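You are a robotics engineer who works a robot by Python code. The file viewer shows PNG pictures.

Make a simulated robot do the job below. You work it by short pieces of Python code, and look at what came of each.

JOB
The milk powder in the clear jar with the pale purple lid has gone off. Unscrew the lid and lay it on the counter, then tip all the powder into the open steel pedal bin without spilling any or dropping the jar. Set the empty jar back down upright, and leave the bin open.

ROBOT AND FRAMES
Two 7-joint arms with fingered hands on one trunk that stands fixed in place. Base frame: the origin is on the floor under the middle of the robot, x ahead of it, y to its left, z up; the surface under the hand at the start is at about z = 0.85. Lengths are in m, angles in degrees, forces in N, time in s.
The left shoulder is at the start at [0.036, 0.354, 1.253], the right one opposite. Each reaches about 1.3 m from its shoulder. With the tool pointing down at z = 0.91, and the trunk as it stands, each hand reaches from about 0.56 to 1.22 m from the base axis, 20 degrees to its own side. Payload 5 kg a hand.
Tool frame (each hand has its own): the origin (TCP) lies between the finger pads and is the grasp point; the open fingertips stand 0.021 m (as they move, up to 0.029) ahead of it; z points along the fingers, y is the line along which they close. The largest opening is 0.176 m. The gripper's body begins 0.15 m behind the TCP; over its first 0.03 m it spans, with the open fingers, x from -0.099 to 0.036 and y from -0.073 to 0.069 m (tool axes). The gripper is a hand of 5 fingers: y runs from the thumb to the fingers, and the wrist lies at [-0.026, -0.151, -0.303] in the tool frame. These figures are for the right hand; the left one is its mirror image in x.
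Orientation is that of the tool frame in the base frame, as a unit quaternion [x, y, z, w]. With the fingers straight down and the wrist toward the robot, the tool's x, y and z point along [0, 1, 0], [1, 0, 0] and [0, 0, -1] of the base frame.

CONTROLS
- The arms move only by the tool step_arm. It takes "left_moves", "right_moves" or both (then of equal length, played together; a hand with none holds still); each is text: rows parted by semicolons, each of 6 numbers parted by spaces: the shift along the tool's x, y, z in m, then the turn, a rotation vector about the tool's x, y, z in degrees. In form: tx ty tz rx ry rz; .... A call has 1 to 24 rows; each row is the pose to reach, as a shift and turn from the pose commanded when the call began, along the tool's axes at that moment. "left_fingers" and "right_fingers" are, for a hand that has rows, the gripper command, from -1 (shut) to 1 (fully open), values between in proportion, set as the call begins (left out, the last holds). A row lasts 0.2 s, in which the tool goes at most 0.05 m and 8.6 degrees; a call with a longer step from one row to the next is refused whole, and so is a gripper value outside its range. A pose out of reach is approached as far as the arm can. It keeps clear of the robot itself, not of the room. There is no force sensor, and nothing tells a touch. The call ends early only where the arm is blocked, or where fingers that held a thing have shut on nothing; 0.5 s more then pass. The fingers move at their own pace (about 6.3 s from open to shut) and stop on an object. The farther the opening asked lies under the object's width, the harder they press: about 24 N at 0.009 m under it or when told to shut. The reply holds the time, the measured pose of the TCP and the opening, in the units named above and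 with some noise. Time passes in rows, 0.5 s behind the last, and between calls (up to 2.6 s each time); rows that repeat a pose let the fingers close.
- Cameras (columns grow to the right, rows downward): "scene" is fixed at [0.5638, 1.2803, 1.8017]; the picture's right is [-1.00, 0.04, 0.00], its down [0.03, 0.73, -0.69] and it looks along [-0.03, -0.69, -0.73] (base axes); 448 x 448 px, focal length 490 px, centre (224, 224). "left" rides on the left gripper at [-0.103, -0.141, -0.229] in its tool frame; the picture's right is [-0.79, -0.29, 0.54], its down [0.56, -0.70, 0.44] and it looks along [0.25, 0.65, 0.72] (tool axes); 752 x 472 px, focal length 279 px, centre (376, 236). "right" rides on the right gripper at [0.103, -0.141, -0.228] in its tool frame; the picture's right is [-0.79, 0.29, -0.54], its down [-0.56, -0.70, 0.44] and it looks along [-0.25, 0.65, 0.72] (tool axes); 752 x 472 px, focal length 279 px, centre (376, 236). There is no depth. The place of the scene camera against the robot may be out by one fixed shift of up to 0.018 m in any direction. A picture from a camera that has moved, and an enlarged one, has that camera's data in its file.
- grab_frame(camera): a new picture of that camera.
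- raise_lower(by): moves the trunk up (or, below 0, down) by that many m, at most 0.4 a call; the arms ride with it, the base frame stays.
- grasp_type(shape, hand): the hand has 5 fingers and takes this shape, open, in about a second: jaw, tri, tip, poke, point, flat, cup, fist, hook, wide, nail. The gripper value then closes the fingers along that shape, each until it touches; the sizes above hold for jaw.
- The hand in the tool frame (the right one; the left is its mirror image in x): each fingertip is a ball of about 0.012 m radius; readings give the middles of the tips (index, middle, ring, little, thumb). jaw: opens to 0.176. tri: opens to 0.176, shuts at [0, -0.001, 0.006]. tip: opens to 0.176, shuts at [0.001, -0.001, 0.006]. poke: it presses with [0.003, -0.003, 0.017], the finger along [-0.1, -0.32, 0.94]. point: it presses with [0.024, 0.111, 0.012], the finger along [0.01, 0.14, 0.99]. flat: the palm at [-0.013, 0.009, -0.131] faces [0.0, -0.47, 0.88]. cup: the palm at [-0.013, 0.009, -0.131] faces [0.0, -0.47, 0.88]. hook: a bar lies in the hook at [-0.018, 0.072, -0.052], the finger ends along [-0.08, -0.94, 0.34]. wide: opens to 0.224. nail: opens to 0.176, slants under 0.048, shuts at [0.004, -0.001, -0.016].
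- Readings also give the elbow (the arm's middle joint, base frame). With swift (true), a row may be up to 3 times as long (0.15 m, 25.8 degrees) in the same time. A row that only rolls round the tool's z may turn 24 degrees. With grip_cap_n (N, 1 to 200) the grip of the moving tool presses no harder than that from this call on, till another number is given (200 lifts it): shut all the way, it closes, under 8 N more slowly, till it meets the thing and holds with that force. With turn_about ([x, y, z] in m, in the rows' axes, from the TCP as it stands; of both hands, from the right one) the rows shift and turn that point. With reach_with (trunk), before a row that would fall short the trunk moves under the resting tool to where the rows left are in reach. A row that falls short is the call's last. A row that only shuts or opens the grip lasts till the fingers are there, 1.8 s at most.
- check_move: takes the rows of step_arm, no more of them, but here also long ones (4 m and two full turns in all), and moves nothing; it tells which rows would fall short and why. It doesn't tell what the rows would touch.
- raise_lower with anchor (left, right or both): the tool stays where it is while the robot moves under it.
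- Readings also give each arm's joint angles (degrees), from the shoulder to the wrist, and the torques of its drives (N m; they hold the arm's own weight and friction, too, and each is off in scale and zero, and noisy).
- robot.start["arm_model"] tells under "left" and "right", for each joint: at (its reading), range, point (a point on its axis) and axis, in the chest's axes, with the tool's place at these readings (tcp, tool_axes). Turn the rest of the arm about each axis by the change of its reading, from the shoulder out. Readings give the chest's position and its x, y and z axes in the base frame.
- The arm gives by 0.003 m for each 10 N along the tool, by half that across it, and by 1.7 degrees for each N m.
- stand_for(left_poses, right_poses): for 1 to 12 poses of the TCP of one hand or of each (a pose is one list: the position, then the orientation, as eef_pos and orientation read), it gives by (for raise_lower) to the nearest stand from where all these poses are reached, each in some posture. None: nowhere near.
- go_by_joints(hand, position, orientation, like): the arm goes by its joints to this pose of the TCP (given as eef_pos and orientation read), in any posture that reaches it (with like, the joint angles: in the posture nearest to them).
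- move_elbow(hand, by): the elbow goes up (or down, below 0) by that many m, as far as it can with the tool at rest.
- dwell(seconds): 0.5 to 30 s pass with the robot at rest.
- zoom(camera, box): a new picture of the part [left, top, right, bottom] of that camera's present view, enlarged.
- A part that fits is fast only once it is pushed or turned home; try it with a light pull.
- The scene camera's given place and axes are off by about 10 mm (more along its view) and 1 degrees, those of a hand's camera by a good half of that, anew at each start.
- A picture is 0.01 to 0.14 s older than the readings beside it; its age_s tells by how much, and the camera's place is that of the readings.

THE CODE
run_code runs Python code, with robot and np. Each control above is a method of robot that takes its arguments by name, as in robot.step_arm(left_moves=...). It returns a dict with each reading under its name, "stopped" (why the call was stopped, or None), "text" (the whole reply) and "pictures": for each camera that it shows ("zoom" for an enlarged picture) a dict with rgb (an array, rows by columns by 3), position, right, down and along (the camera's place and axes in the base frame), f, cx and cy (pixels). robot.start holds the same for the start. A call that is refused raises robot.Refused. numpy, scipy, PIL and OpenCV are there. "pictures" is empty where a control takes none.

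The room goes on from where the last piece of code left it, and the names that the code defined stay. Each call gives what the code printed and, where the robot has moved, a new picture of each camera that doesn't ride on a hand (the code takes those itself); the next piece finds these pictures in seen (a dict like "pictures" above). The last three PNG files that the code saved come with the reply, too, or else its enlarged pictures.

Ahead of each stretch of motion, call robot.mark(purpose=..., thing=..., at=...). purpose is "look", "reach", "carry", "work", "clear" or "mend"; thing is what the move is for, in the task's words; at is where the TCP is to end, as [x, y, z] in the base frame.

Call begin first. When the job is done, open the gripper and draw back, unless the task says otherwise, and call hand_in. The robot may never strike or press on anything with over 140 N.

Request:
begin()

```text
The code runs in /workdir/runs/start0.
time: 0.0
left_eef_pos: [0.5525, 0.7305, 1.1579]
left_orientation: [0.706, 0.708, 0.0, 0.0]
left_width: 0.1757
left_shape: jaw
left_fingertips: [[-0.011, 0.0999, 0.0064], [0.0188, 0.1002, 0.0075], [0.0478, 0.1003, 0.0004], [0.0748, 0.0986, -0.0323], [-0.0002, -0.1004, 0.0048]]
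left_joint angles: [12.2, 71.3, 37.1, 116.0, 77.8, -102.8, 14.4]
left_joint torques: [35.48, 54.3, 25.18, 0.57, -0.85, 5.79, -0.27]
left_elbow: [0.0855, 0.8345, 1.1197]
right_eef_pos: [0.7653, 0.0249, 1.1591]
right_orientation: [0.708, 0.707, 0.0, 0.0]
right_width: 0.1755
right_shape: jaw
right_fingertips: [[0.0114, 0.1, 0.0058], [-0.019, 0.1006, 0.0064], [-0.0479, 0.1006, -0.0004], [-0.0749, 0.098, -0.0315], [-0.0005, -0.1017, 0.0043]]
right_joint angles: [84.3, 4.7, -52.2, 96.6, 40.0, -116.9, 62.5]
right_joint torques: [67.13, -2.93, 29.0, 8.17, -5.43, 2.4, 0.62]
right_elbow: [0.5325, -0.3641, 1.1929]
trunk travel left (down, up): [-0.412, 0.389]
chest position: [0.0332, 0.0001, 1.2535]
chest axes: [[0.9969, -0.0002, -0.0783], [0.0002, 1.0, -0.0002], [0.0784, 0.0002, 0.9969]]
at 0 s; pictures: scene
```

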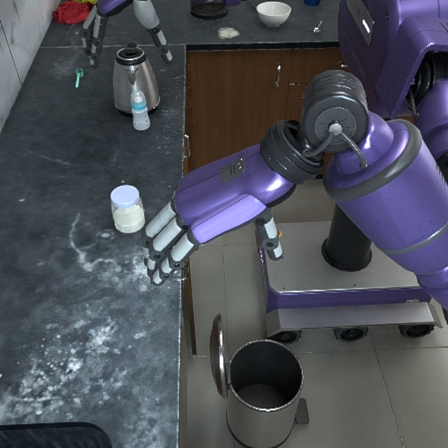

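```python
import json
from PIL import Image
s=robot.start
for k,v in s.items():
    if k not in('pictures',): print(k, v)
for k,v in s['pictures'].items():
    print(k,{a:b for a,b in v.items() if a!='rgb'})
def save(p,name,scale=1):
    im=Image.fromarray(np.asarray(p['rgb']).astype(np.uint8))
    if scale!=1: im=im.resize((int(im.width*scale),int(im.height*scale)),Image.LANCZOS)
    im.save(name)
L0=robot.grab_frame(camera='left')['pictures']['left']
R0=robot.grab_frame(camera='right')['pictures']['right']
S0=s['pictures']['scene']
save(S0,'s.png',2);save(L0,'l.png',1.5);save(R0,'r.png',1.5)
for v in (L0,R0): print({a:b for a,b in v.items() if a!='rgb'})
```

```text
stopped None
text time: 0.0
left_eef_pos: [0.5525, 0.7305, 1.1579]
left_orientation: [0.706, 0.708, 0.0, 0.0]
left_width: 0.1757
left_shape: jaw
left_fingertips: [[-0.011, 0.0999, 0.0064], [0.0188, 0.1002, 0.0075], [0.0478, 0.1003, 0.0004], [0.0748, 0.0986, -0.0323], [-0.0002, -0.1004, 0.0048]]
left_joint angles: [12.2, 71.3, 37.1, 116.0, 77.8, -102.8, 14.4]
left_joint torques: [35.48, 54.3, 25.18, 0.57, -0.85, 5.79, -0.27]
left_elbow: [0.0855, 0.8345, 1.1197]
right_eef_pos: [0.7653, 0.0249, 1.1591]
right_orientation: [0.708, 0.707, 0.0, 0.0]
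right_width: 0.1755
right_shape: jaw
right_fingertips: [[0.0114, 0.1, 0.0058], [-0.019, 0.1006, 0.0064], [-0.0479, 0.1006, -0.0004], [-0.0749, 0.098, -0.0315], [-0.0005, -0.1017, 0.0043]]
right_joint angles: [84.3, 4.7, -52.2, 96.6, 40.0, -116.9, 62.5]
right_joint torques: [67.13, -2.93, 29.0, 8.17, -5.43, 2.4, 0.62]
right_elbow: [0.5325, -0.3641, 1.1929]
trunk travel left (down, up): [-0.412, 0.389]
chest position: [0.0332, 0.0001, 1.2535]
chest axes: [[0.9969, -0.0002, -0.0783], [0.0002, 1.0, -0.0002], [0.0784, 0.0002, 0.9969]]
time 0.0
left_eef_pos [0.5525, 0.7305, 1.1579]
left_orientation [0.706, 0.708, 0.0, 0.0]
left_width 0.1757
left_shape jaw
left_fingertips [[-0.011, 0.0999, 0.0064], [0.0188, 0.1002, 0.0075], [0.0478, 0.1003, 0.0004], [0.0748, 0.0986, -0.0323], [-0.0002, -0.1004, 0.0048]]
left_joint angles [12.2, 71.3, 37.1, 116.0, 77.8, -102.8, 14.4]
left_joint torques [35.48, 54.3, 25.18, 0.57, -0.85, 5.79, -0.27]
left_elbow [0.0855, 0.8345, 1.1197]
right_eef_pos [0.7653, 0.0249, 1.1591]
right_orientation [0.708, 0.707, 0.0, 0.0]
right_width 0.1755
right_shape jaw
right_fingertips [[0.0114, 0.1, 0.0058], [-0.019, 0.1006, 0.0064], [-0.0479, 0.1006, -0.0004], [-0.0749, 0.098, -0.0315], [-0.0005, -0.1017, 0.0043]]
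right_joint angles [84.3, 4.7, -52.2, 96.6, 40.0, -116.9, 62.5]
right_joint torques [67.13, -2.93, 29.0, 8.17, -5.43, 2.4, 0.62]
right_elbow [0.5325, -0.3641, 1.1929]
trunk travel left (down, up) [-0.412, 0.389]
chest position [0.0332, 0.0001, 1.2535]
chest axes [[0.9969, -0.0002, -0.0783], [0.0002, 1.0, -0.0002], [0.0784, 0.0002, 0.9969]]
arm_model {'left': {'at': [12.19, 71.3, 37.07, 115.97, 77.77, -102.79, 14.43], 'range': [[-66.0, 170.0], [-23.0, 147.0], [-147.0, 147.0], [2.0, 144.0], [-164.0, 164.0], [-115.0, 115.0], [-172.0, 172.0]], 'point': [[0.002, 0.2682, -0.0005], [0.002, 0.3539, -0.0005], [0.0128, 0.4958, -0.0472], [0.0619, 0.8339, -0.1293], [0.1561, 0.8327, -0.01], [0.329, 0.7571, 0.2401], [0.3659, 0.7573, 0.1994]], 'axis': [[0.0, -1.0, -0.0002], [0.9743, 0.0, 0.2252], [-0.0722, -0.9472, 0.3123], [0.7575, -0.2558, -0.6007], [-0.5517, 0.2412, -0.7984], [-0.1807, -0.9691, -0.1678], [-0.6719, -0.003, 0.7406]], 'slides': [False, False, False, False, False, False, False], 'tcp': [0.5067, 0.7317, -0.0476], 'tool_axes': [[-0.004, 1.0, 0.0004], [0.9959, 0.0039, 0.0909], [0.0909, 0.0008, -0.9959]]}, 'right': {'at': [84.29, 4.68, -52.17, 96.64, 39.98, -116.88, 62.51], 'range': [[-66.0, 170.0], [-23.0, 147.0], [-147.0, 147.0], [2.0, 144.0], [-164.0, 164.0], [-115.0, 115.0], [-172.0, 172.0]], 'point': [[0.002, -0.2686, -0.0006], [0.002, -0.3543, -0.0006], [0.1507, -0.3666, -0.0133], [0.502, -0.3662, -0.0207], [0.5389, -0.2491, 0.069], [0.5391, -0.0012, 0.2606], [0.5762, -0.0012, 0.2199]], 'axis': [[0.0, -1.0, -0.0002], [-0.0851, 0.0002, -0.9964], [0.993, -0.0816, -0.0849], [0.0173, -0.6114, 0.7911], [0.0008, 0.7912, 0.6115], [0.6557, -0.4621, 0.5971], [0.6731, -0.0006, -0.7396]], 'slides': [False, False, False, False, False, False, False], 'tcp': [0.7172, 0.0249, -0.0268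], 'tool_axes': [[0.0009, 1.0, 0.0], [0.9957, -0.0009, 0.0924], [0.0924, -0.0001, -0.9957]]}}
scene {'position': array([0.5638, 1.2803, 1.8017]), 'right': array([-0.9992,  0.0395,  0.    ]), 'down': array([ 0.0287,  0.7256, -0.6875]), 'along': array([-0.0272, -0.687 , -0.7262]), 'f': 489.9, 'cx': 224.0, 'cy': 224.0, 'age_s': 0.044}
right {'position': array([0.623 , 0.1278, 1.388 ]), 'right': array([ 0.2857, -0.7909,  0.5411]), 'down': array([-0.7033, -0.5566, -0.4422]), 'along': array([ 0.6509, -0.2543, -0.7152]), 'f': 278.8, 'cx': 376.0, 'cy': 236.0, 'age_s': 0.019}
left {'position': array([0.4131, 0.6278, 1.3865]), 'right': array([-0.285 , -0.792 , -0.5399]), 'down': array([-0.7053,  0.5547, -0.4414]), 'along': array([ 0.649 ,  0.255 , -0.7167]), 'f': 278.8, 'cx': 376.0, 'cy': 236.0, 'age_s': 0.034}
{'position': array([0.4131, 0.6278, 1.3865]), 'right': array([-0.285 , -0.792 , -0.5399]), 'down': array([-0.7053,  0.5547, -0.4414]), 'along': array([ 0.649 ,  0.255 , -0.7167]), 'f': 278.8, 'cx': 376.0, 'cy': 236.0, 'age_s': 0.034}
{'position': array([0.623 , 0.1278, 1.388 ]), 'right': array([ 0.2857, -0.7909,  0.5411]), 'down': array([-0.7033, -0.5566, -0.4422]), 'along': array([ 0.6509, -0.2543, -0.7152]), 'f': 278.8, 'cx': 376.0, 'cy': 236.0, 'age_s': 0.019}
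at 0 s; pictures: s.png, l.png, r.png
```

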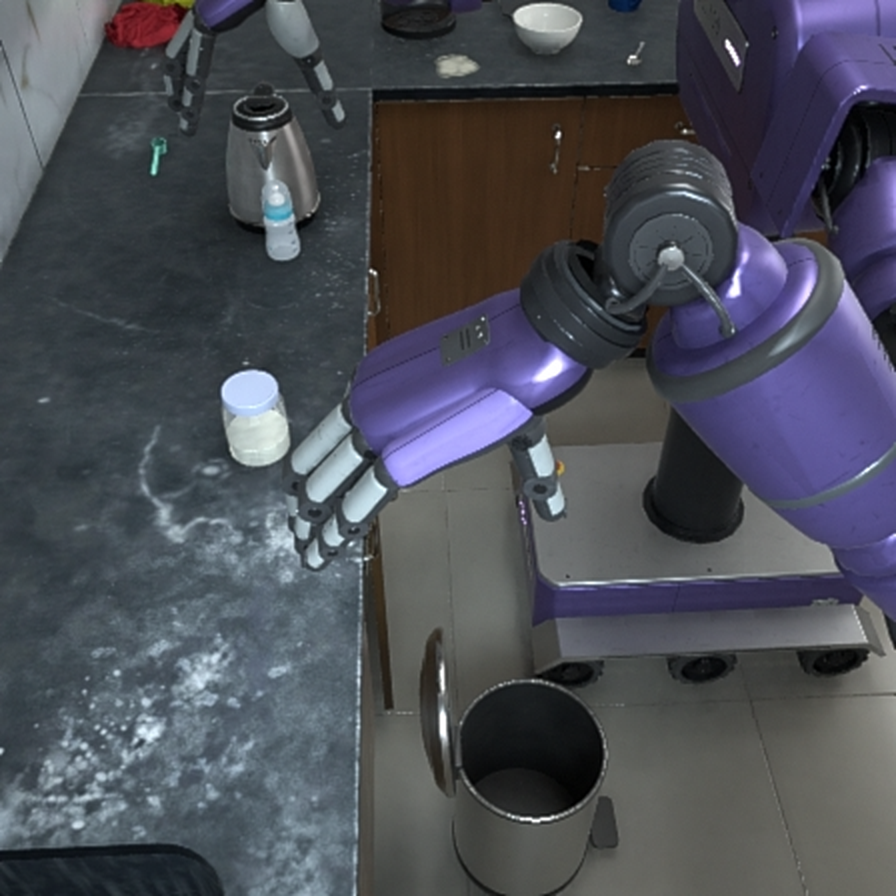

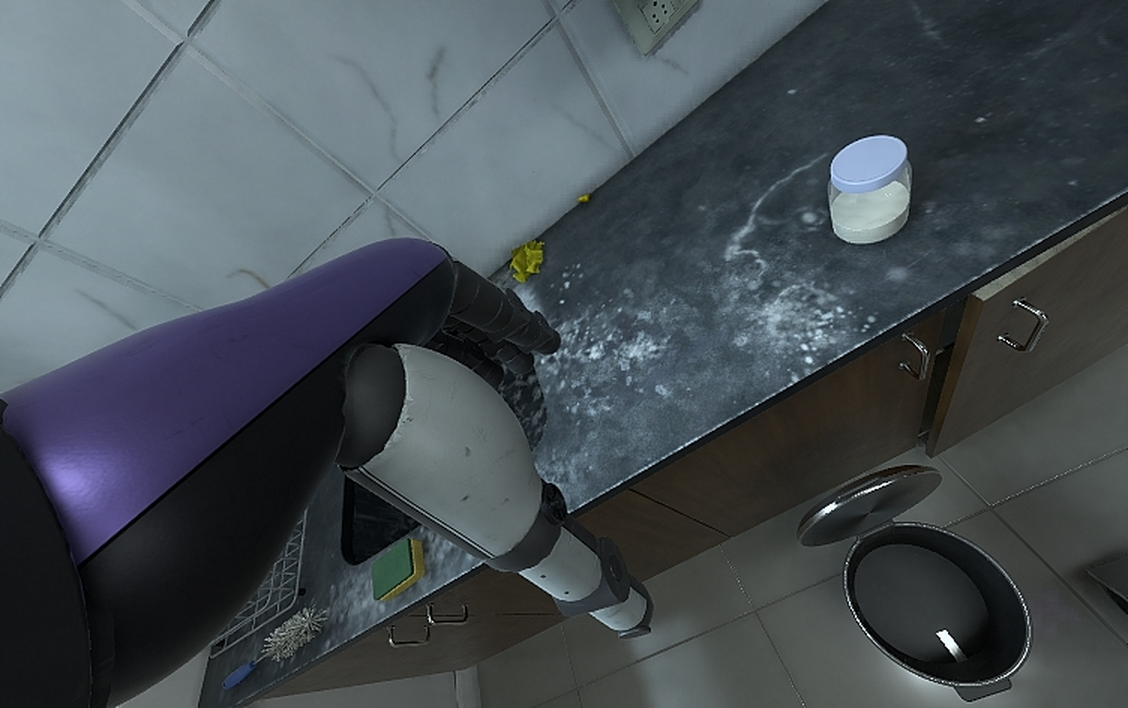

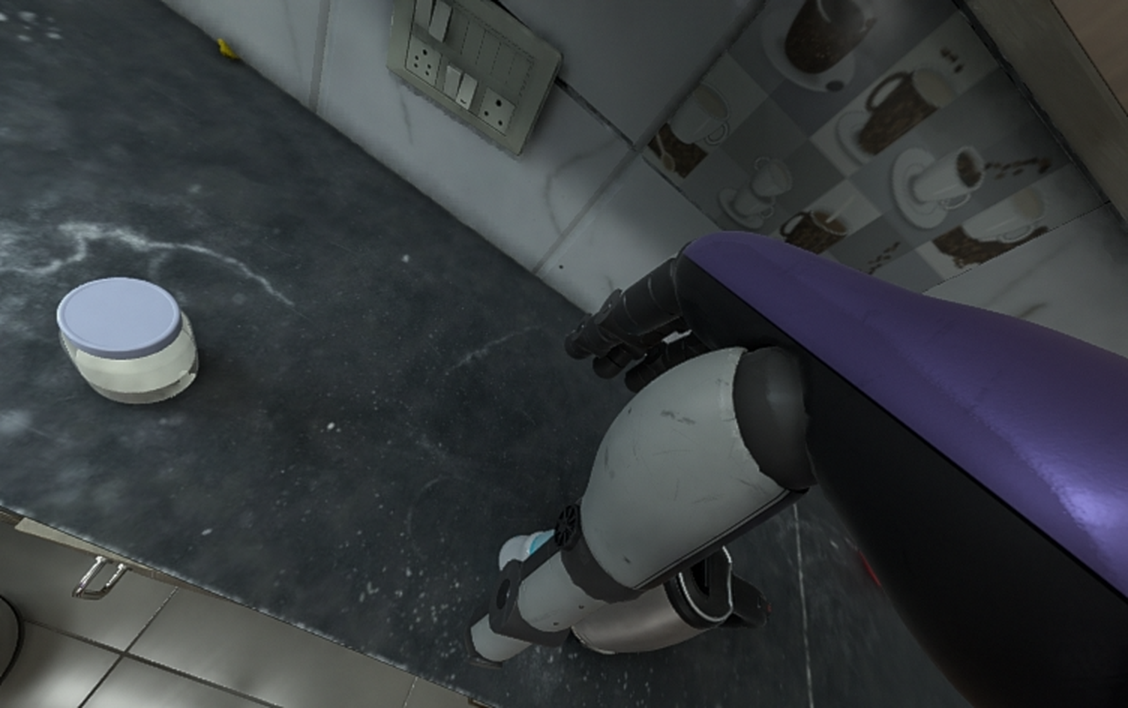

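```python
def zoom(c,box): return robot.zoom(camera=c,box=box)['pictures']['zoom']
ZS=zoom('scene',[88,170,168,250]); ZL=zoom('left',[530,76,630,176]); ZR=zoom('right',[25,165,145,285])
for z,n in((ZS,'zs'),(ZL,'zl'),(ZR,'zr')):
    print(z['rgb'].shape,{a:b for a,b in z.items() if a!='rgb'}); save(z,n+'.png',2 if z['rgb'].shape[0]<600 else 1)
```

```text
(448, 448, 3) {'position': array([0.5638, 1.2803, 1.8017]), 'right': array([-0.9992,  0.0395,  0.    ]), 'down': array([ 0.0287,  0.7256, -0.6875]), 'along': array([-0.0272, -0.687 , -0.7262]), 'f': 2743.4, 'cx': 761.6, 'cy': 302.4, 'age_s': 0.044}
(472, 752, 3) {'position': array([0.4131, 0.6278, 1.3865]), 'right': array([-0.285 , -0.792 , -0.5399]), 'down': array([-0.7053,  0.5547, -0.4414]), 'along': array([ 0.649 ,  0.255 , -0.7167]), 'f': 1315.9, 'cx': -586.9, 'cy': 755.2, 'age_s': 0.034}
(472, 752, 3) {'position': array([0.623 , 0.1278, 1.388 ]), 'right': array([ 0.2857, -0.7909,  0.5411]), 'down': array([-0.7033, -0.5566, -0.4422]), 'along': array([ 0.6509, -0.2543, -0.7152]), 'f': 1096.6, 'cx': 1478.9, 'cy': 279.3, 'age_s': 0.019}
at 0 s; pictures: zs.png, zl.png, zr.png
```

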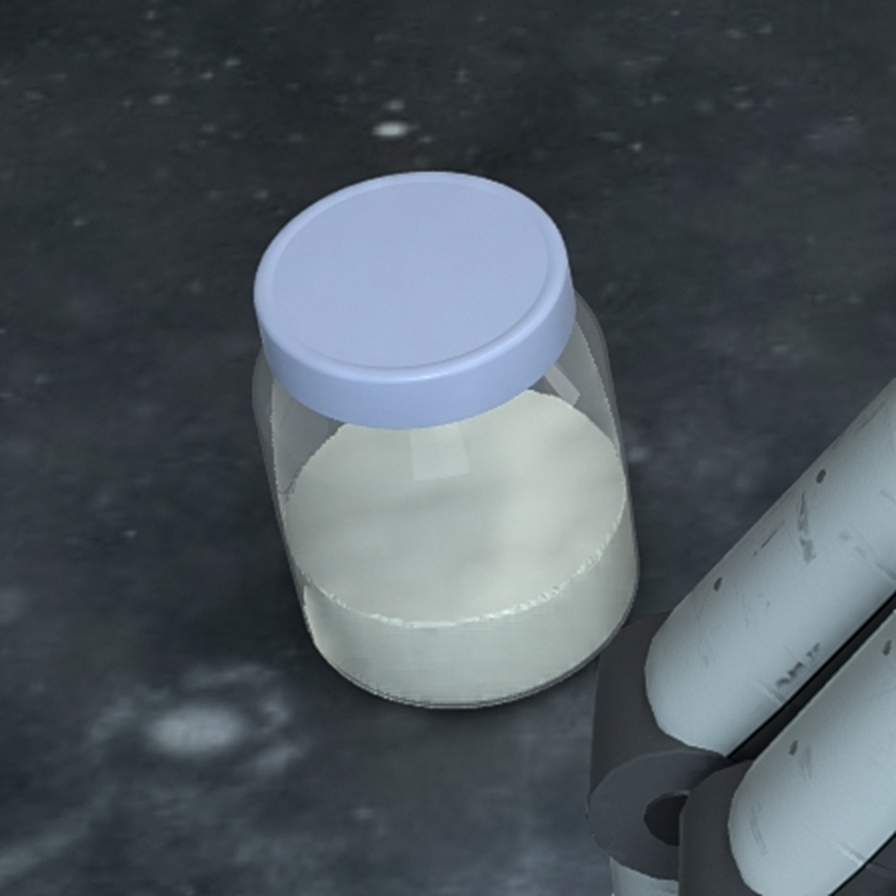

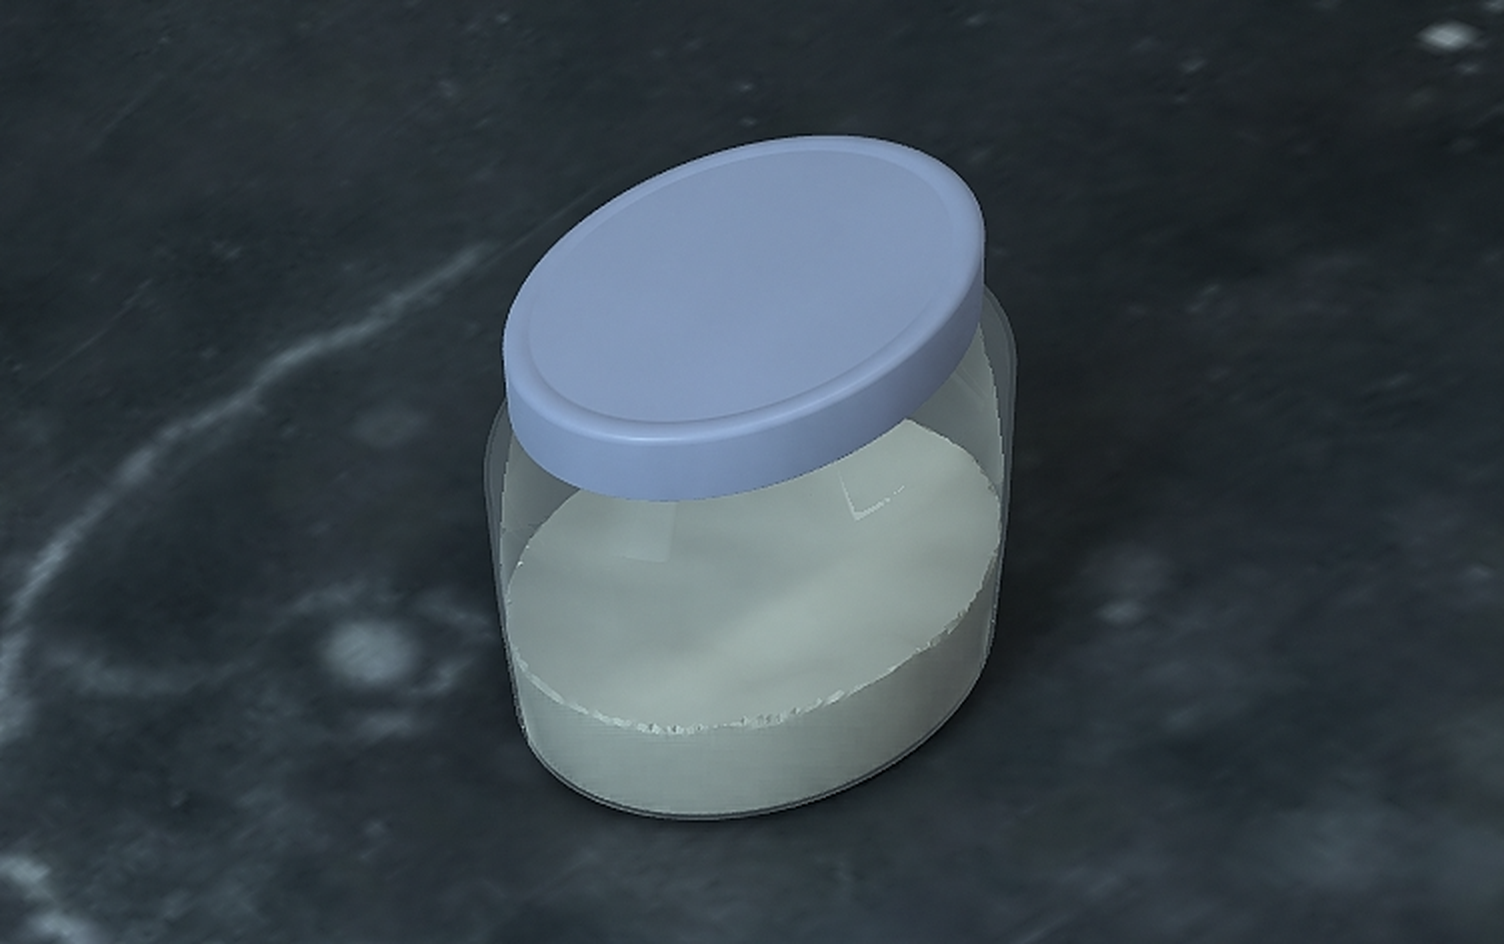

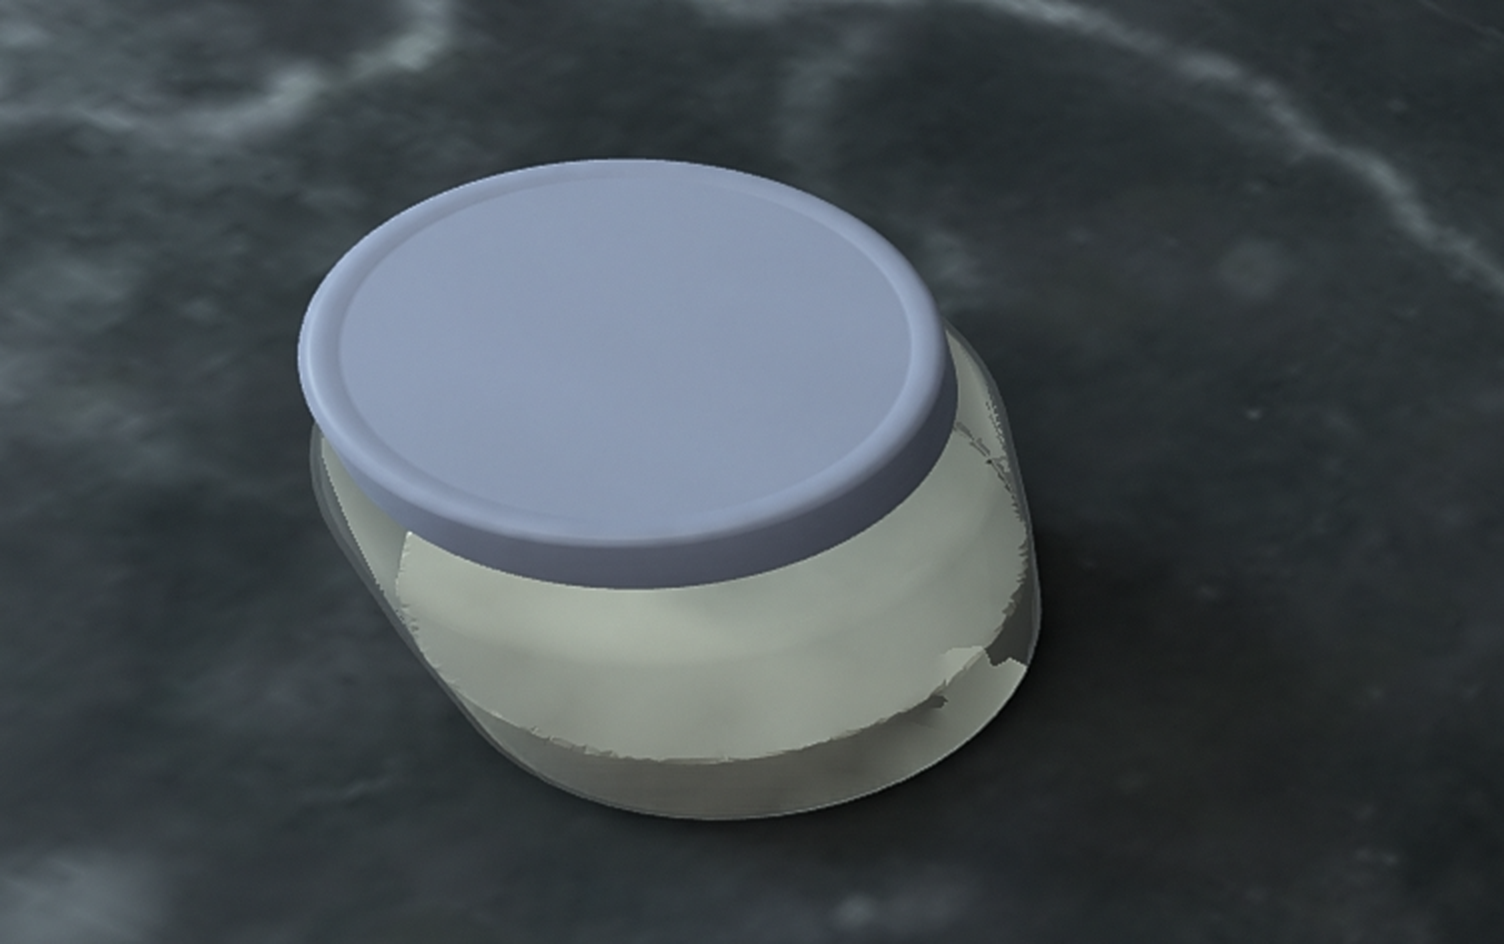

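```python
from scipy.spatial.transform import Rotation as Rot, Slerp
from scipy.optimize import least_squares
np.set_printoptions(precision=4,suppress=True)
def ray(p,u,v):
    d=np.array(p['along'])+np.array(p['right'])*(u-p['cx'])/p['f']+np.array(p['down'])*(v-p['cy'])/p['f']
    return np.array(p['position']),d/np.linalg.norm(d)
def onz(p,u,v,z):
    o,d=ray(p,u,v); return o+d*(z-o[2])/d[2]
def proj(p,X):
    d=np.atleast_2d(X)-np.array(p['position']); z=d@p['along']
    return np.stack([p['cx']+p['f']*(d@p['right'])/z,p['cy']+p['f']*(d@p['down'])/z],-1)
def tri(obs):
    A=np.zeros((3,3));b=np.zeros(3);rs=[]
    for p,u,v in obs:
        o,d=ray(p,u,v);M=np.eye(3)-np.outer(d,d);A+=M;b+=M@o;rs.append((o,M))
    X=np.linalg.solve(A,b)
    return X,[round(float(np.linalg.norm(M@(X-o))),4) for o,M in rs]
a=(ZS,411/2,272/2);b=(ZL,744/2,281/2);c=(ZR,625/2,348/2)
print('lid',tri([a,b,c]),tri([b,c]),tri([a,c]))
# white spot on the counter
print('spot',tri([(ZS,391/2,129/2),(ZL,1447/2,36/2),(R0,331/1.5,426/1.5)]))
print('spot2',tri([(S0,43/2,400/2),(L0,792/1.5,91/1.5),(R0,405/1.5,258/1.5)]))
print('vein end',tri([(S0,157/2,428/2),(ZL,488/2,250/2),(R0,292/1.5,304/1.5)]))
def circ(P):
    P=np.array(P)[:,:2];A=np.c_[2*P,np.ones(len(P))];s=np.linalg.lstsq(A,(P**2).sum(1),rcond=None)[0]
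    r=np.sqrt(s[2]+s[0]**2+s[1]**2);return s[:2],round(r,4),round(np.abs(np.linalg.norm(P-s[:2],axis=1)-r).max(),4)
ZBS=zoom('scene',[195,300,325,448]);ZBL=zoom('left',[520,295,700,472])
save(ZBS,'zbs.png',2);save(ZBL,'zbl.png',2)
```

```text
lid (array([0.7769, 0.354 , 0.9499]), [0.0059, 0.0075, 0.008]) (array([0.7714, 0.3519, 0.9581]), [0.0058, 0.0058]) (array([0.776 , 0.3561, 0.944 ]), [0.0052, 0.0052])
spot (array([0.8183, 0.1747, 0.8366]), [0.0057, 0.0087, 0.0079])
spot2 (array([1.1002, 0.2449, 0.8392]), [0.0058, 0.0088, 0.0045])
vein end (array([0.9278, 0.3053, 0.8369]), [0.0062, 0.0089, 0.0057])
at 0 s; pictures: zbs.png, zbl.png
```

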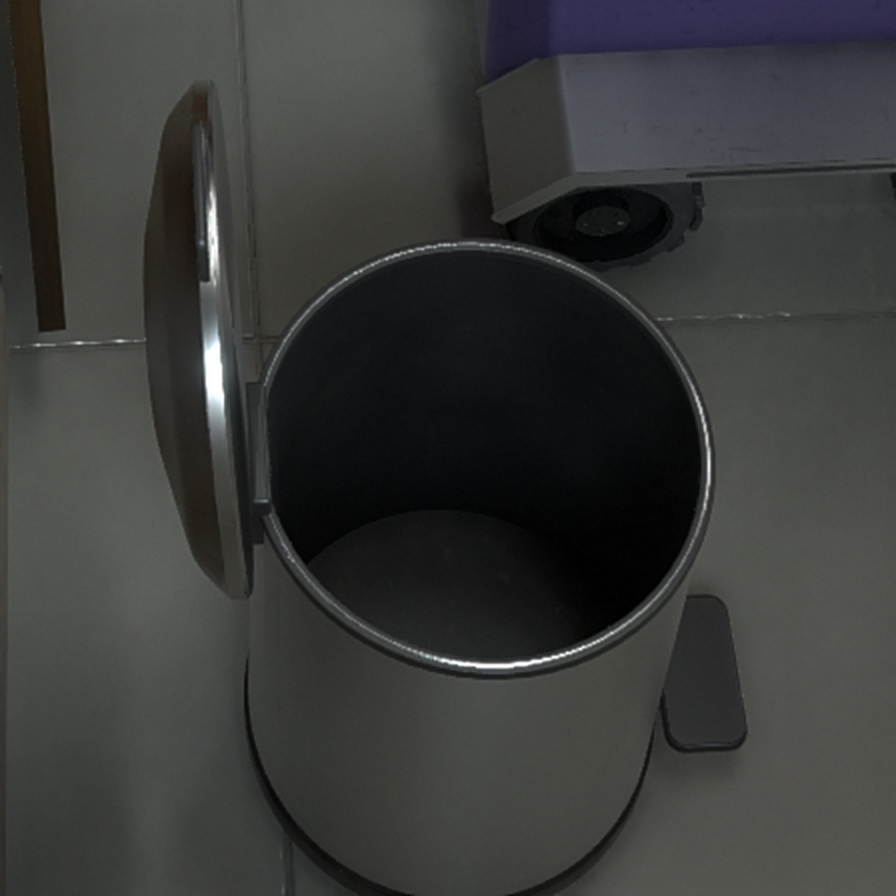

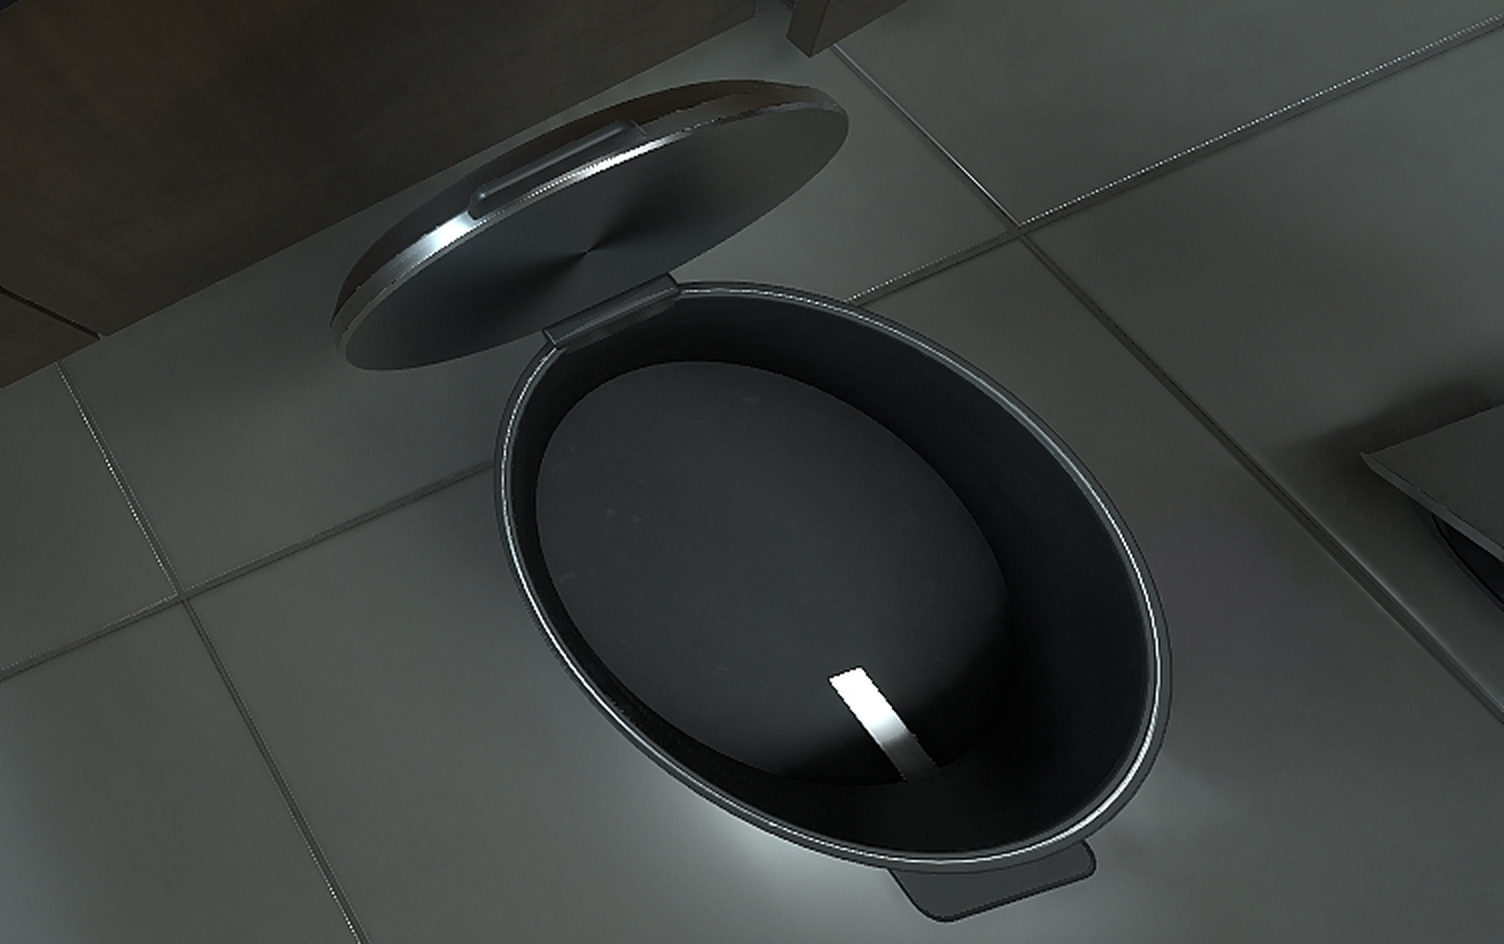

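```python
rimS=[(470,245),(560,262),(640,313),(693,390),(708,470),(690,560),(620,632),(500,666),(400,648),(320,592),(275,520),(272,370),(310,310),(380,262)]
rimL=[(740,288),(850,312),(960,365),(1060,450),(1130,550),(1160,660),(1140,760),(1070,832),(950,862),(820,846),(690,786),(580,683),(520,570),(503,470),(525,385)]
for z in (0.25,0.28,0.3,0.32,0.34,0.36,0.4):
    print(z,circ([onz(ZBS,u/2,v/2,z) for u,v in rimS]),circ([onz(ZBL,u/2,v/2,z) for u,v in rimL]))
print('tile x',onz(ZBS,256/2,340/2,0),onz(ZBL,1020/2,232/2,0), tri([(ZBS,256/2,340/2),(ZBL,1020/2,232/2)]))
print('binlid handle',tri([(ZBS,203/2,280/2),(ZBL,472/2,210/2)]),tri([(ZBS,200/2,122/2),(ZBL,636/2,128/2)]))
for zc in (0.84,0.85):
    print('edge',onz(S0,370/2,200/2,zc),onz(S0,360/2,800/2,zc),onz(L0,600/1.5,497/1.5,zc),onz(L0,1100/1.5,207/1.5,zc),onz(R0,100/1.5,548/1.5,zc),onz(R0,400/1.5,667/1.5,zc))
    print('bottle',onz(S0,283/2,250/2,zc),'kettle',onz(S0,274/2,200/2,zc),'wall',onz(S0,20/2,222/2,zc),'sink',onz(S0,200/2,850/2,zc))
    print('jar base',circ([onz(ZS,u/2,v/2,zc) for u,v in [(312,640),(350,685),(400,704),(460,709),(530,694),(590,660),(630,610)]]),
      circ([onz(ZL,u/2,v/2,zc) for u,v in [(528,745),(570,787),(630,813),(710,821),(800,806),(880,774),(950,722),(987,665)]]),
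      circ([onz(ZR,u/2,v/2,zc) for u,v in [(500,748),(560,788),(640,813),(730,820),(830,806),(930,768),(1000,712),(1038,640)]]))
for zt in(0.945,0.955):
    print('lid top',circ([onz(ZS,u/2,v/2,zt) for u,v in [(255,290),(280,232),(340,188),(430,171),(510,187),(560,235)]]),
      circ([onz(ZL,u/2,v/2,zt) for u,v in [(504,340),(530,275),(600,207),(700,156),(820,135),(920,152),(980,210)]]),
      circ([onz(ZR,u/2,v/2,zt) for u,v in [(298,350),(325,280),(400,215),(500,174),(630,158),(760,178),(870,232),(935,300)]]))
```

```text
0.25 (array([0.3919, 0.5141]), np.float64(0.1258), np.float64(0.0017)) (array([0.4053, 0.541 ]), np.float64(0.1306), np.float64(0.0021))
0.28 (array([0.3952, 0.5289]), np.float64(0.1234), np.float64(0.0016)) (array([0.4055, 0.5433]), np.float64(0.1271), np.float64(0.002))
0.3 (array([0.3975, 0.5388]), np.float64(0.1218), np.float64(0.0016)) (array([0.4056, 0.5448]), np.float64(0.1248), np.float64(0.002))
0.32 (array([0.3997, 0.5487]), np.float64(0.1201), np.float64(0.0016)) (array([0.4058, 0.5463]), np.float64(0.1225), np.float64(0.002))
0.34 (array([0.4019, 0.5585]), np.float64(0.1185), np.float64(0.0016)) (array([0.4059, 0.5478]), np.float64(0.1202), np.float64(0.0019))
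0.36 (array([0.4041, 0.5684]), np.float64(0.1169), np.float64(0.0016)) (array([0.406 , 0.5494]), np.float64(0.1179), np.float64(0.0019))
0.4 (array([0.4085, 0.5882]), np.float64(0.1137), np.float64(0.0015)) (array([0.4063, 0.5524]), np.float64(0.1133), np.float64(0.0018))
tile x [0.508  0.3102 0.    ] [0.5093 0.2897 0.    ] (array([ 0.5098,  0.2765, -0.0598]), [0.0039, 0.0039])
binlid handle (array([0.5522, 0.586 , 0.5733]), [0.0037, 0.0037]) (array([0.5504, 0.5136, 0.5925]), [0.0029, 0.0029])
edge [ 0.6423 -0.2415  0.84  ] [0.6358 0.8555 0.84  ] [0.6423 0.8529 0.84  ] [0.6449 0.2114 0.84  ] [0.6258 0.2593 0.84  ] [ 0.6284 -0.0293  0.84  ]
bottle [ 0.7853 -0.0957  0.84  ] kettle [ 0.8128 -0.2483  0.84  ] wall [ 1.246  -0.1965  0.84  ] sink [0.7903 0.8995 0.84  ]
jar base (array([0.7822, 0.3545]), np.float64(0.04), np.float64(0.0004)) (array([0.7901, 0.3449]), np.float64(0.0411), np.float64(0.0003)) (array([0.7717, 0.3527]), np.float64(0.0413), np.float64(0.0002))
edge [ 0.6415 -0.2257  0.85  ] [0.635  0.8599 0.85  ] [0.6381 0.8488 0.85  ] [0.6406 0.219  0.85  ] [0.6257 0.2569 0.85  ] [ 0.6283 -0.0264  0.85  ]
bottle [ 0.783  -0.0814  0.85  ] kettle [ 0.8102 -0.2324  0.85  ] wall [ 1.2389 -0.1811  0.85  ] sink [0.788  0.9034 0.85  ]
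jar base (array([0.78  , 0.3641]), np.float64(0.0396), np.float64(0.0004)) (array([0.7832, 0.3501]), np.float64(0.0403), np.float64(0.0003)) (array([0.769 , 0.3486]), np.float64(0.0406), np.float64(0.0002))
lid top (array([0.7812, 0.3558]), np.float64(0.035), np.float64(0.0004)) (array([0.7903, 0.3454]), np.float64(0.0358), np.float64(0.0004)) (array([0.7715, 0.3537]), np.float64(0.0363), np.float64(0.0005))
lid top (array([0.7787, 0.3666]), np.float64(0.0346), np.float64(0.0004)) (array([0.7818, 0.3518]), np.float64(0.035), np.float64(0.0004)) (array([0.7682, 0.3486]), np.float64(0.0355), np.float64(0.0005))
at 0 s; pictures: none, as the robot has not moved
```

```python
AM=s['arm_model']
CH_P=np.array(s['chest position']);CH_R=np.array(s['chest axes']).T
def orth(M):
    U,_,V=np.linalg.svd(M);return U@V
CH_R=orth(CH_R)
def rodr(a,t):
    K=np.array([[0,-a[2],a[1]],[a[2],0,-a[0]],[-a[1],a[0],0]]);return np.eye(3)+np.sin(t)*K+(1-np.cos(t))*K@K
MOD={h:dict(at=np.array(AM[h]['at']),pt=np.array(AM[h]['point']),ax=np.array([np.array(a)/np.linalg.norm(a) for a in AM[h]['axis']]),rg=np.array(AM[h]['range']),tcp=np.array(AM[h]['tcp']),R=orth(np.array(AM[h]['tool_axes']).T)) for h in AM}
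def fk(h,q,dz=0):
    m=MOD[h];R=np.eye(3);t=np.zeros(3);pts=[];axs=[]
    cp=CH_P+[0,0,dz]
    for i in range(7):
        pts.append(cp+CH_R@(R@m['pt'][i]+t));axs.append(CH_R@R@m['ax'][i])
        Ri=rodr(m['ax'][i],np.radians(q[i]-m['at'][i]));ti=m['pt'][i]-Ri@m['pt'][i]
        t=R@ti+t;R=R@Ri
    return cp+CH_R@(R@m['tcp']+t),CH_R@R@m['R'],np.array(pts),np.array(axs)
def ik(h,p,R,q0,dz=0,it=60,marg=2):
    q=np.array(q0,float);rg=MOD[h]['rg']
    for k in range(it):
        P,RR,pts,axs=fk(h,q,dz)
        e=np.r_[p-P,0.3*Rot.from_matrix(R@RR.T).as_rotvec()]
        if np.linalg.norm(e)<1e-4:break
        J=np.r_[np.cross(axs,P-pts).T,0.3*axs.T]
        act=np.ones(7)
        for _ in range(3):
            Ja=J*act;dq=np.degrees(Ja.T@np.linalg.solve(Ja@Ja.T+1e-4*np.eye(6),e))
            bad=((q<=rg[:,0]+marg+1e-6)&(dq<0))|((q>=rg[:,1]-marg-1e-6)&(dq>0))
            if not bad.any():break
            act[bad]=0
        dq*=min(1,10/(np.abs(dq).max()+1e-9));q=np.clip(q+dq,rg[:,0]+marg,rg[:,1]-marg)
    return q,np.linalg.norm(e)
for h in('left','right'):
    P,R,pts,_=fk(h,s[h+'_joint angles']);print(h,P,Rot.from_matrix(R).as_quat(),pts[3],pts[5],R.T@(pts[5]-P))
def Rdown(az):  # tool y along azimuth az, z down
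    a=np.radians(az);y=np.array([np.cos(a),np.sin(a),0]);z=np.array([0,0,-1.]);return np.c_[np.cross(y,z),y,z]
def Rside(h,az,th): # fingers along azimuth az, pitched down th, index on top
    a=np.radians(az);t=np.radians(th);f=np.array([np.cos(a),np.sin(a),0]);up=np.array([0,0,1.])
    z=f*np.cos(t)-up*np.sin(t);xu=up*np.cos(t)+f*np.sin(t);x=-xu if h=='left' else xu
    return np.c_[x,np.cross(z,x),z]
J=np.array([0.778,0.351,0.845])
for h,a0 in(('right',43),('left',0)):
  for dz in(0,0.1):
    q,e=ik(h,J+[0,0,0.115],Rdown(a0),s[h+'_joint angles'],dz,200);out=[]
    for sg in(-1,1):
        qq=q.copy();a=a0
        while abs(a-a0)<200:
            q2,e=ik(h,J+[0,0,0.115],Rdown(a+5*sg),qq,dz)
            if e>1e-3:break
            a+=5*sg;qq=q2
        out.append((a,qq.round()))
    print(h,dz,q.round(),out)
```

```text
left [0.5346 0.7315 1.1665] [0.7061 0.7081 0.005  0.0043] [0.0849 0.834  1.1196] [0.3799 0.757  1.4672] [ 0.0262 -0.1507 -0.3026]
right [0.7463 0.0244 1.1703] [0.7077 0.7065 0.0043 0.0052] [ 0.532  -0.3664  1.1937] [ 0.5914 -0.0012  1.4709] [-0.0263 -0.1508 -0.3026]
right 0 [ 78. -18. -64.  59.  45. -73.  25.] [(13, array([ 87., -21., -78.,  56.,  44., -80.,  63.])), (88, array([ 91., -21., -78.,  32., 100., -65., -40.]))]
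right 0.1 [ 72. -17. -68.  57.  42. -67.  25.] [(13, array([ 79., -21., -81.,  55.,  38., -76.,  64.])), (83, array([ 78., -21., -64.,  36.,  76., -64., -35.]))]
left 0 [ 56.  43. -38. 113.  43. -95.  43.] [(-200, array([ 108.,   19., -121.,   57.,  124., -113., -168.])), (140, array([ 120.,   10., -145.,   65.,  133., -100.,  170.]))]
left 0.1 [ 46.  42. -38. 112.  36. -88.  42.] [(-200, array([  96.,   20., -108.,   56.,  110., -113., -166.])), (135, array([ 113.,   10., -144.,   66.,  127.,  -94.,  170.]))]
at 0 s; pictures: none, as the robot has not moved
```

```python
robot.mark(purpose='reach',thing='clear jar with the pale purple lid',at=[0.778,0.351,0.905])
r=robot.grasp_type(shape='tri',hand='right')
robot.mark(purpose='reach',thing='pale purple lid',at=[0.778,0.351,0.96])
r=robot.grasp_type(shape='tri',hand='left')
print(r['text'])
g=robot.grab_frame(camera='left');print(g['text']);print(g.keys())
ZH1=zoom('scene',[130,130,300,300]);ZH2=zoom('scene',[70,0,190,120])
from PIL import ImageDraw
def pose(r,h): return np.array(r[h+'_eef_pos']),Rot.from_quat(r[h+'_orientation']).as_matrix()
def tips(r,h):
    P,R=pose(r,h);return P+np.array(r[h+'_fingertips'])@R.T
def over(p,pts,name,scale=2,rad=3,col='red'):
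    im=Image.fromarray(np.asarray(p['rgb']).astype(np.uint8));im=im.resize((int(im.width*scale),int(im.height*scale)),Image.LANCZOS);d=ImageDraw.Draw(im)
    for u,v in proj(p,pts)*scale: d.ellipse([u-rad,v-rad,u+rad,v+rad],outline=col)
    im.save(name)
over(ZH1,tips(r,'left'),'h1.png');over(ZH2,tips(r,'right'),'h2.png');over(g['pictures']['left'],tips(r,'left'),'h3.png')
```

```text
time: 1.8
left_eef_pos: [0.5515, 0.7323, 1.1572]
left_orientation: [0.704, 0.71, 0.0, -0.001]
left_width: 0.1738
left_shape: tri
left_fingertips: [[-0.0156, 0.0993, 0.0067], [0.0151, 0.0995, 0.0063], [0.0434, -0.0122, -0.0925], [0.0639, -0.016, -0.0968], [-0.0002, -0.1004, 0.0048]]
left_joint angles: [12.1, 71.3, 37.1, 116.0, 77.6, -102.9, 14.5]
left_joint torques: [31.36, 53.58, 25.87, 0.73, -0.57, 5.43, -0.05]
left_elbow: [0.0849, 0.834, 1.1209]
right_eef_pos: [0.7642, 0.024, 1.159]
right_orientation: [0.708, 0.707, 0.0, 0.0]
right_width: 0.1741
right_shape: tri
right_fingertips: [[0.0152, 0.0995, 0.006], [-0.0155, 0.0997, 0.0068], [-0.0431, -0.0134, -0.0977], [-0.0646, -0.0139, -0.1079], [0.0007, -0.1017, 0.0033]]
right_joint angles: [84.3, 4.8, -52.2, 96.7, 40.0, -116.9, 62.5]
right_joint torques: [67.47, -2.16, 28.82, 7.64, -5.11, 2.48, 0.69]
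right_elbow: [0.5339, -0.3658, 1.1927]
trunk travel left (down, up): [-0.412, 0.389]
chest position: [0.0328, -0.0, 1.2535]
chest axes: [[0.9969, -0.0002, -0.0782], [0.0002, 1.0, -0.0001], [0.0782, 0.0001, 0.9969]]
taken
dict_keys(['stopped', 'text', 'taken', 'pictures'])
at 2 s; pictures: scene, h1.png, h2.png, h3.png
```

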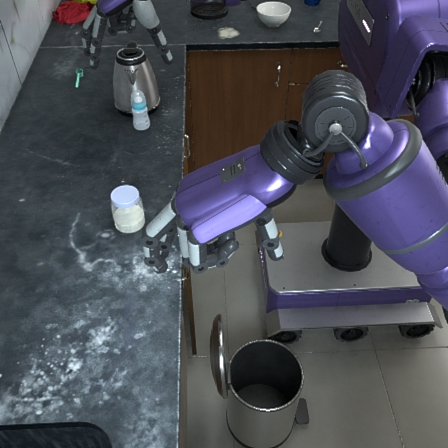

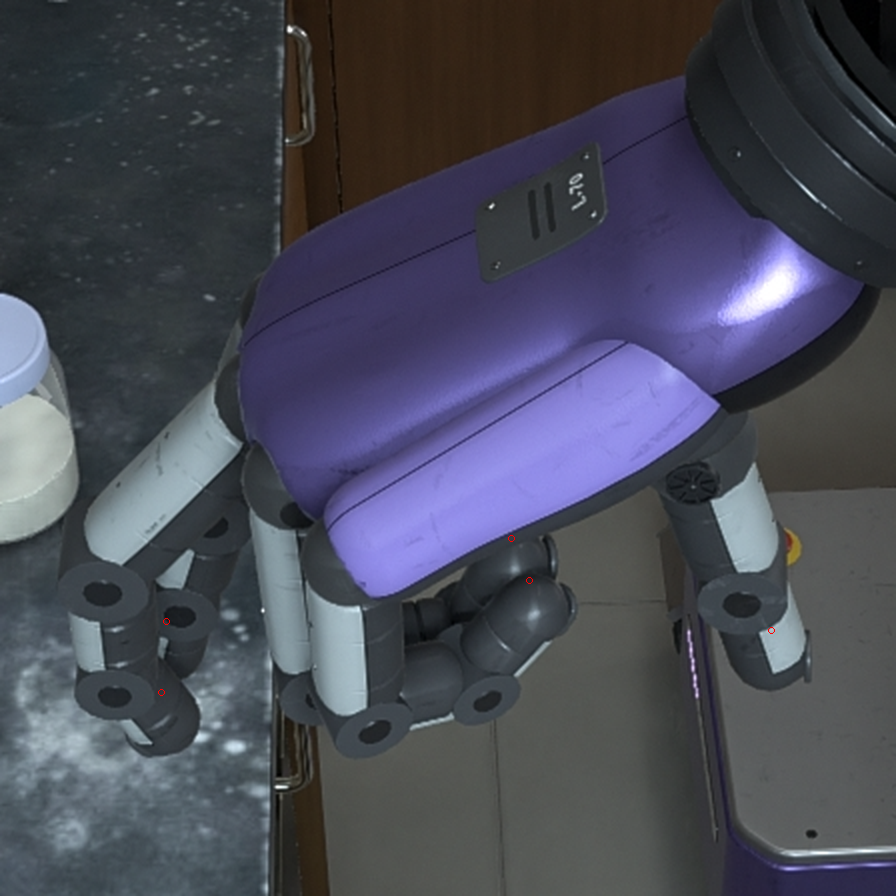

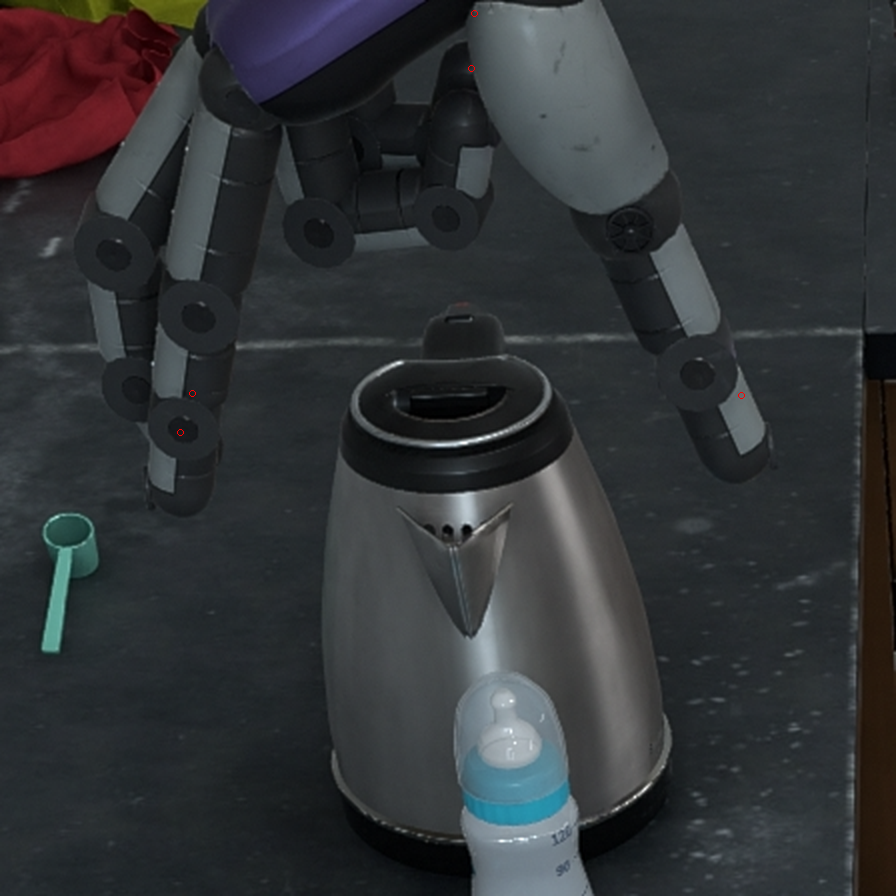

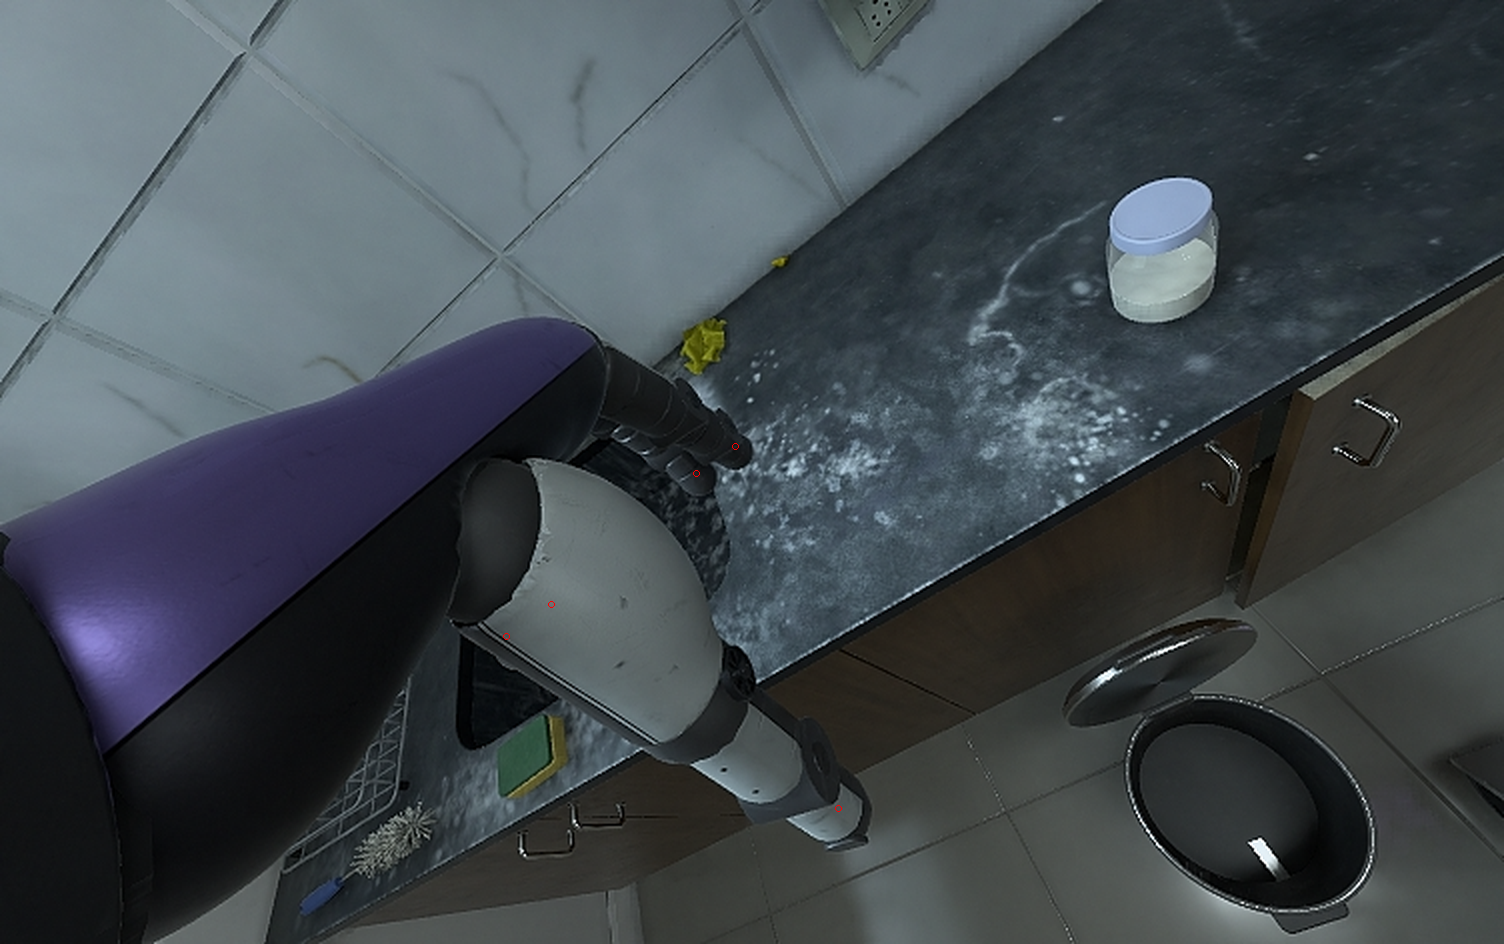

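```python
r1=r
L1=g['pictures']['left'];R1=robot.grab_frame(camera='right')['pictures']['right'];S1=seen['scene']
ZTL=zoom('left',[280,180,480,440]);ZTR=zoom('right',[280,185,480,455])
over(ZTL,tips(r,'left'),'h1.png');over(ZTR,tips(r,'right'),'h2.png')
for p,h in((L1,'left'),(ZTL,'left'),(R1,'right'),(ZTR,'right')):
    P,R=pose(r,h);print(h,R.T@(p['position']-P),R.T@p['right'],R.T@p['along'],p['position'])
for p,h in((L0,'left'),(R0,'right')):
    P,R=pose(s,h);print(h,R.T@(p['position']-P),R.T@p['right'],R.T@p['along'],p['position'])
```

```text
left [-0.1026 -0.1401 -0.2294] [-0.7904 -0.2893  0.5399] [0.2522 0.6497 0.7172] [0.4126 0.6282 1.3867]
left [-0.1026 -0.1401 -0.2294] [-0.7904 -0.2893  0.5399] [0.2522 0.6497 0.7172] [0.4126 0.6282 1.3867]
right [ 0.1035 -0.1418 -0.23  ] [-0.7901  0.2883 -0.5409] [-0.2523  0.6514  0.7156] [0.6225 0.1277 1.389 ]
right [ 0.1035 -0.1418 -0.23  ] [-0.7901  0.2883 -0.5409] [-0.2523  0.6514  0.7156] [0.6225 0.1277 1.389 ]
left [-0.1023 -0.1397 -0.2286] [-0.7912 -0.2872  0.5399] [0.2532 0.6497 0.7167] [0.4131 0.6278 1.3865]
right [ 0.1027 -0.1424 -0.2289] [-0.7905  0.2868 -0.5411] [-0.2534  0.6513  0.7152] [0.623  0.1278 1.388 ]
at 2 s; pictures: h1.png, h2.png
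```

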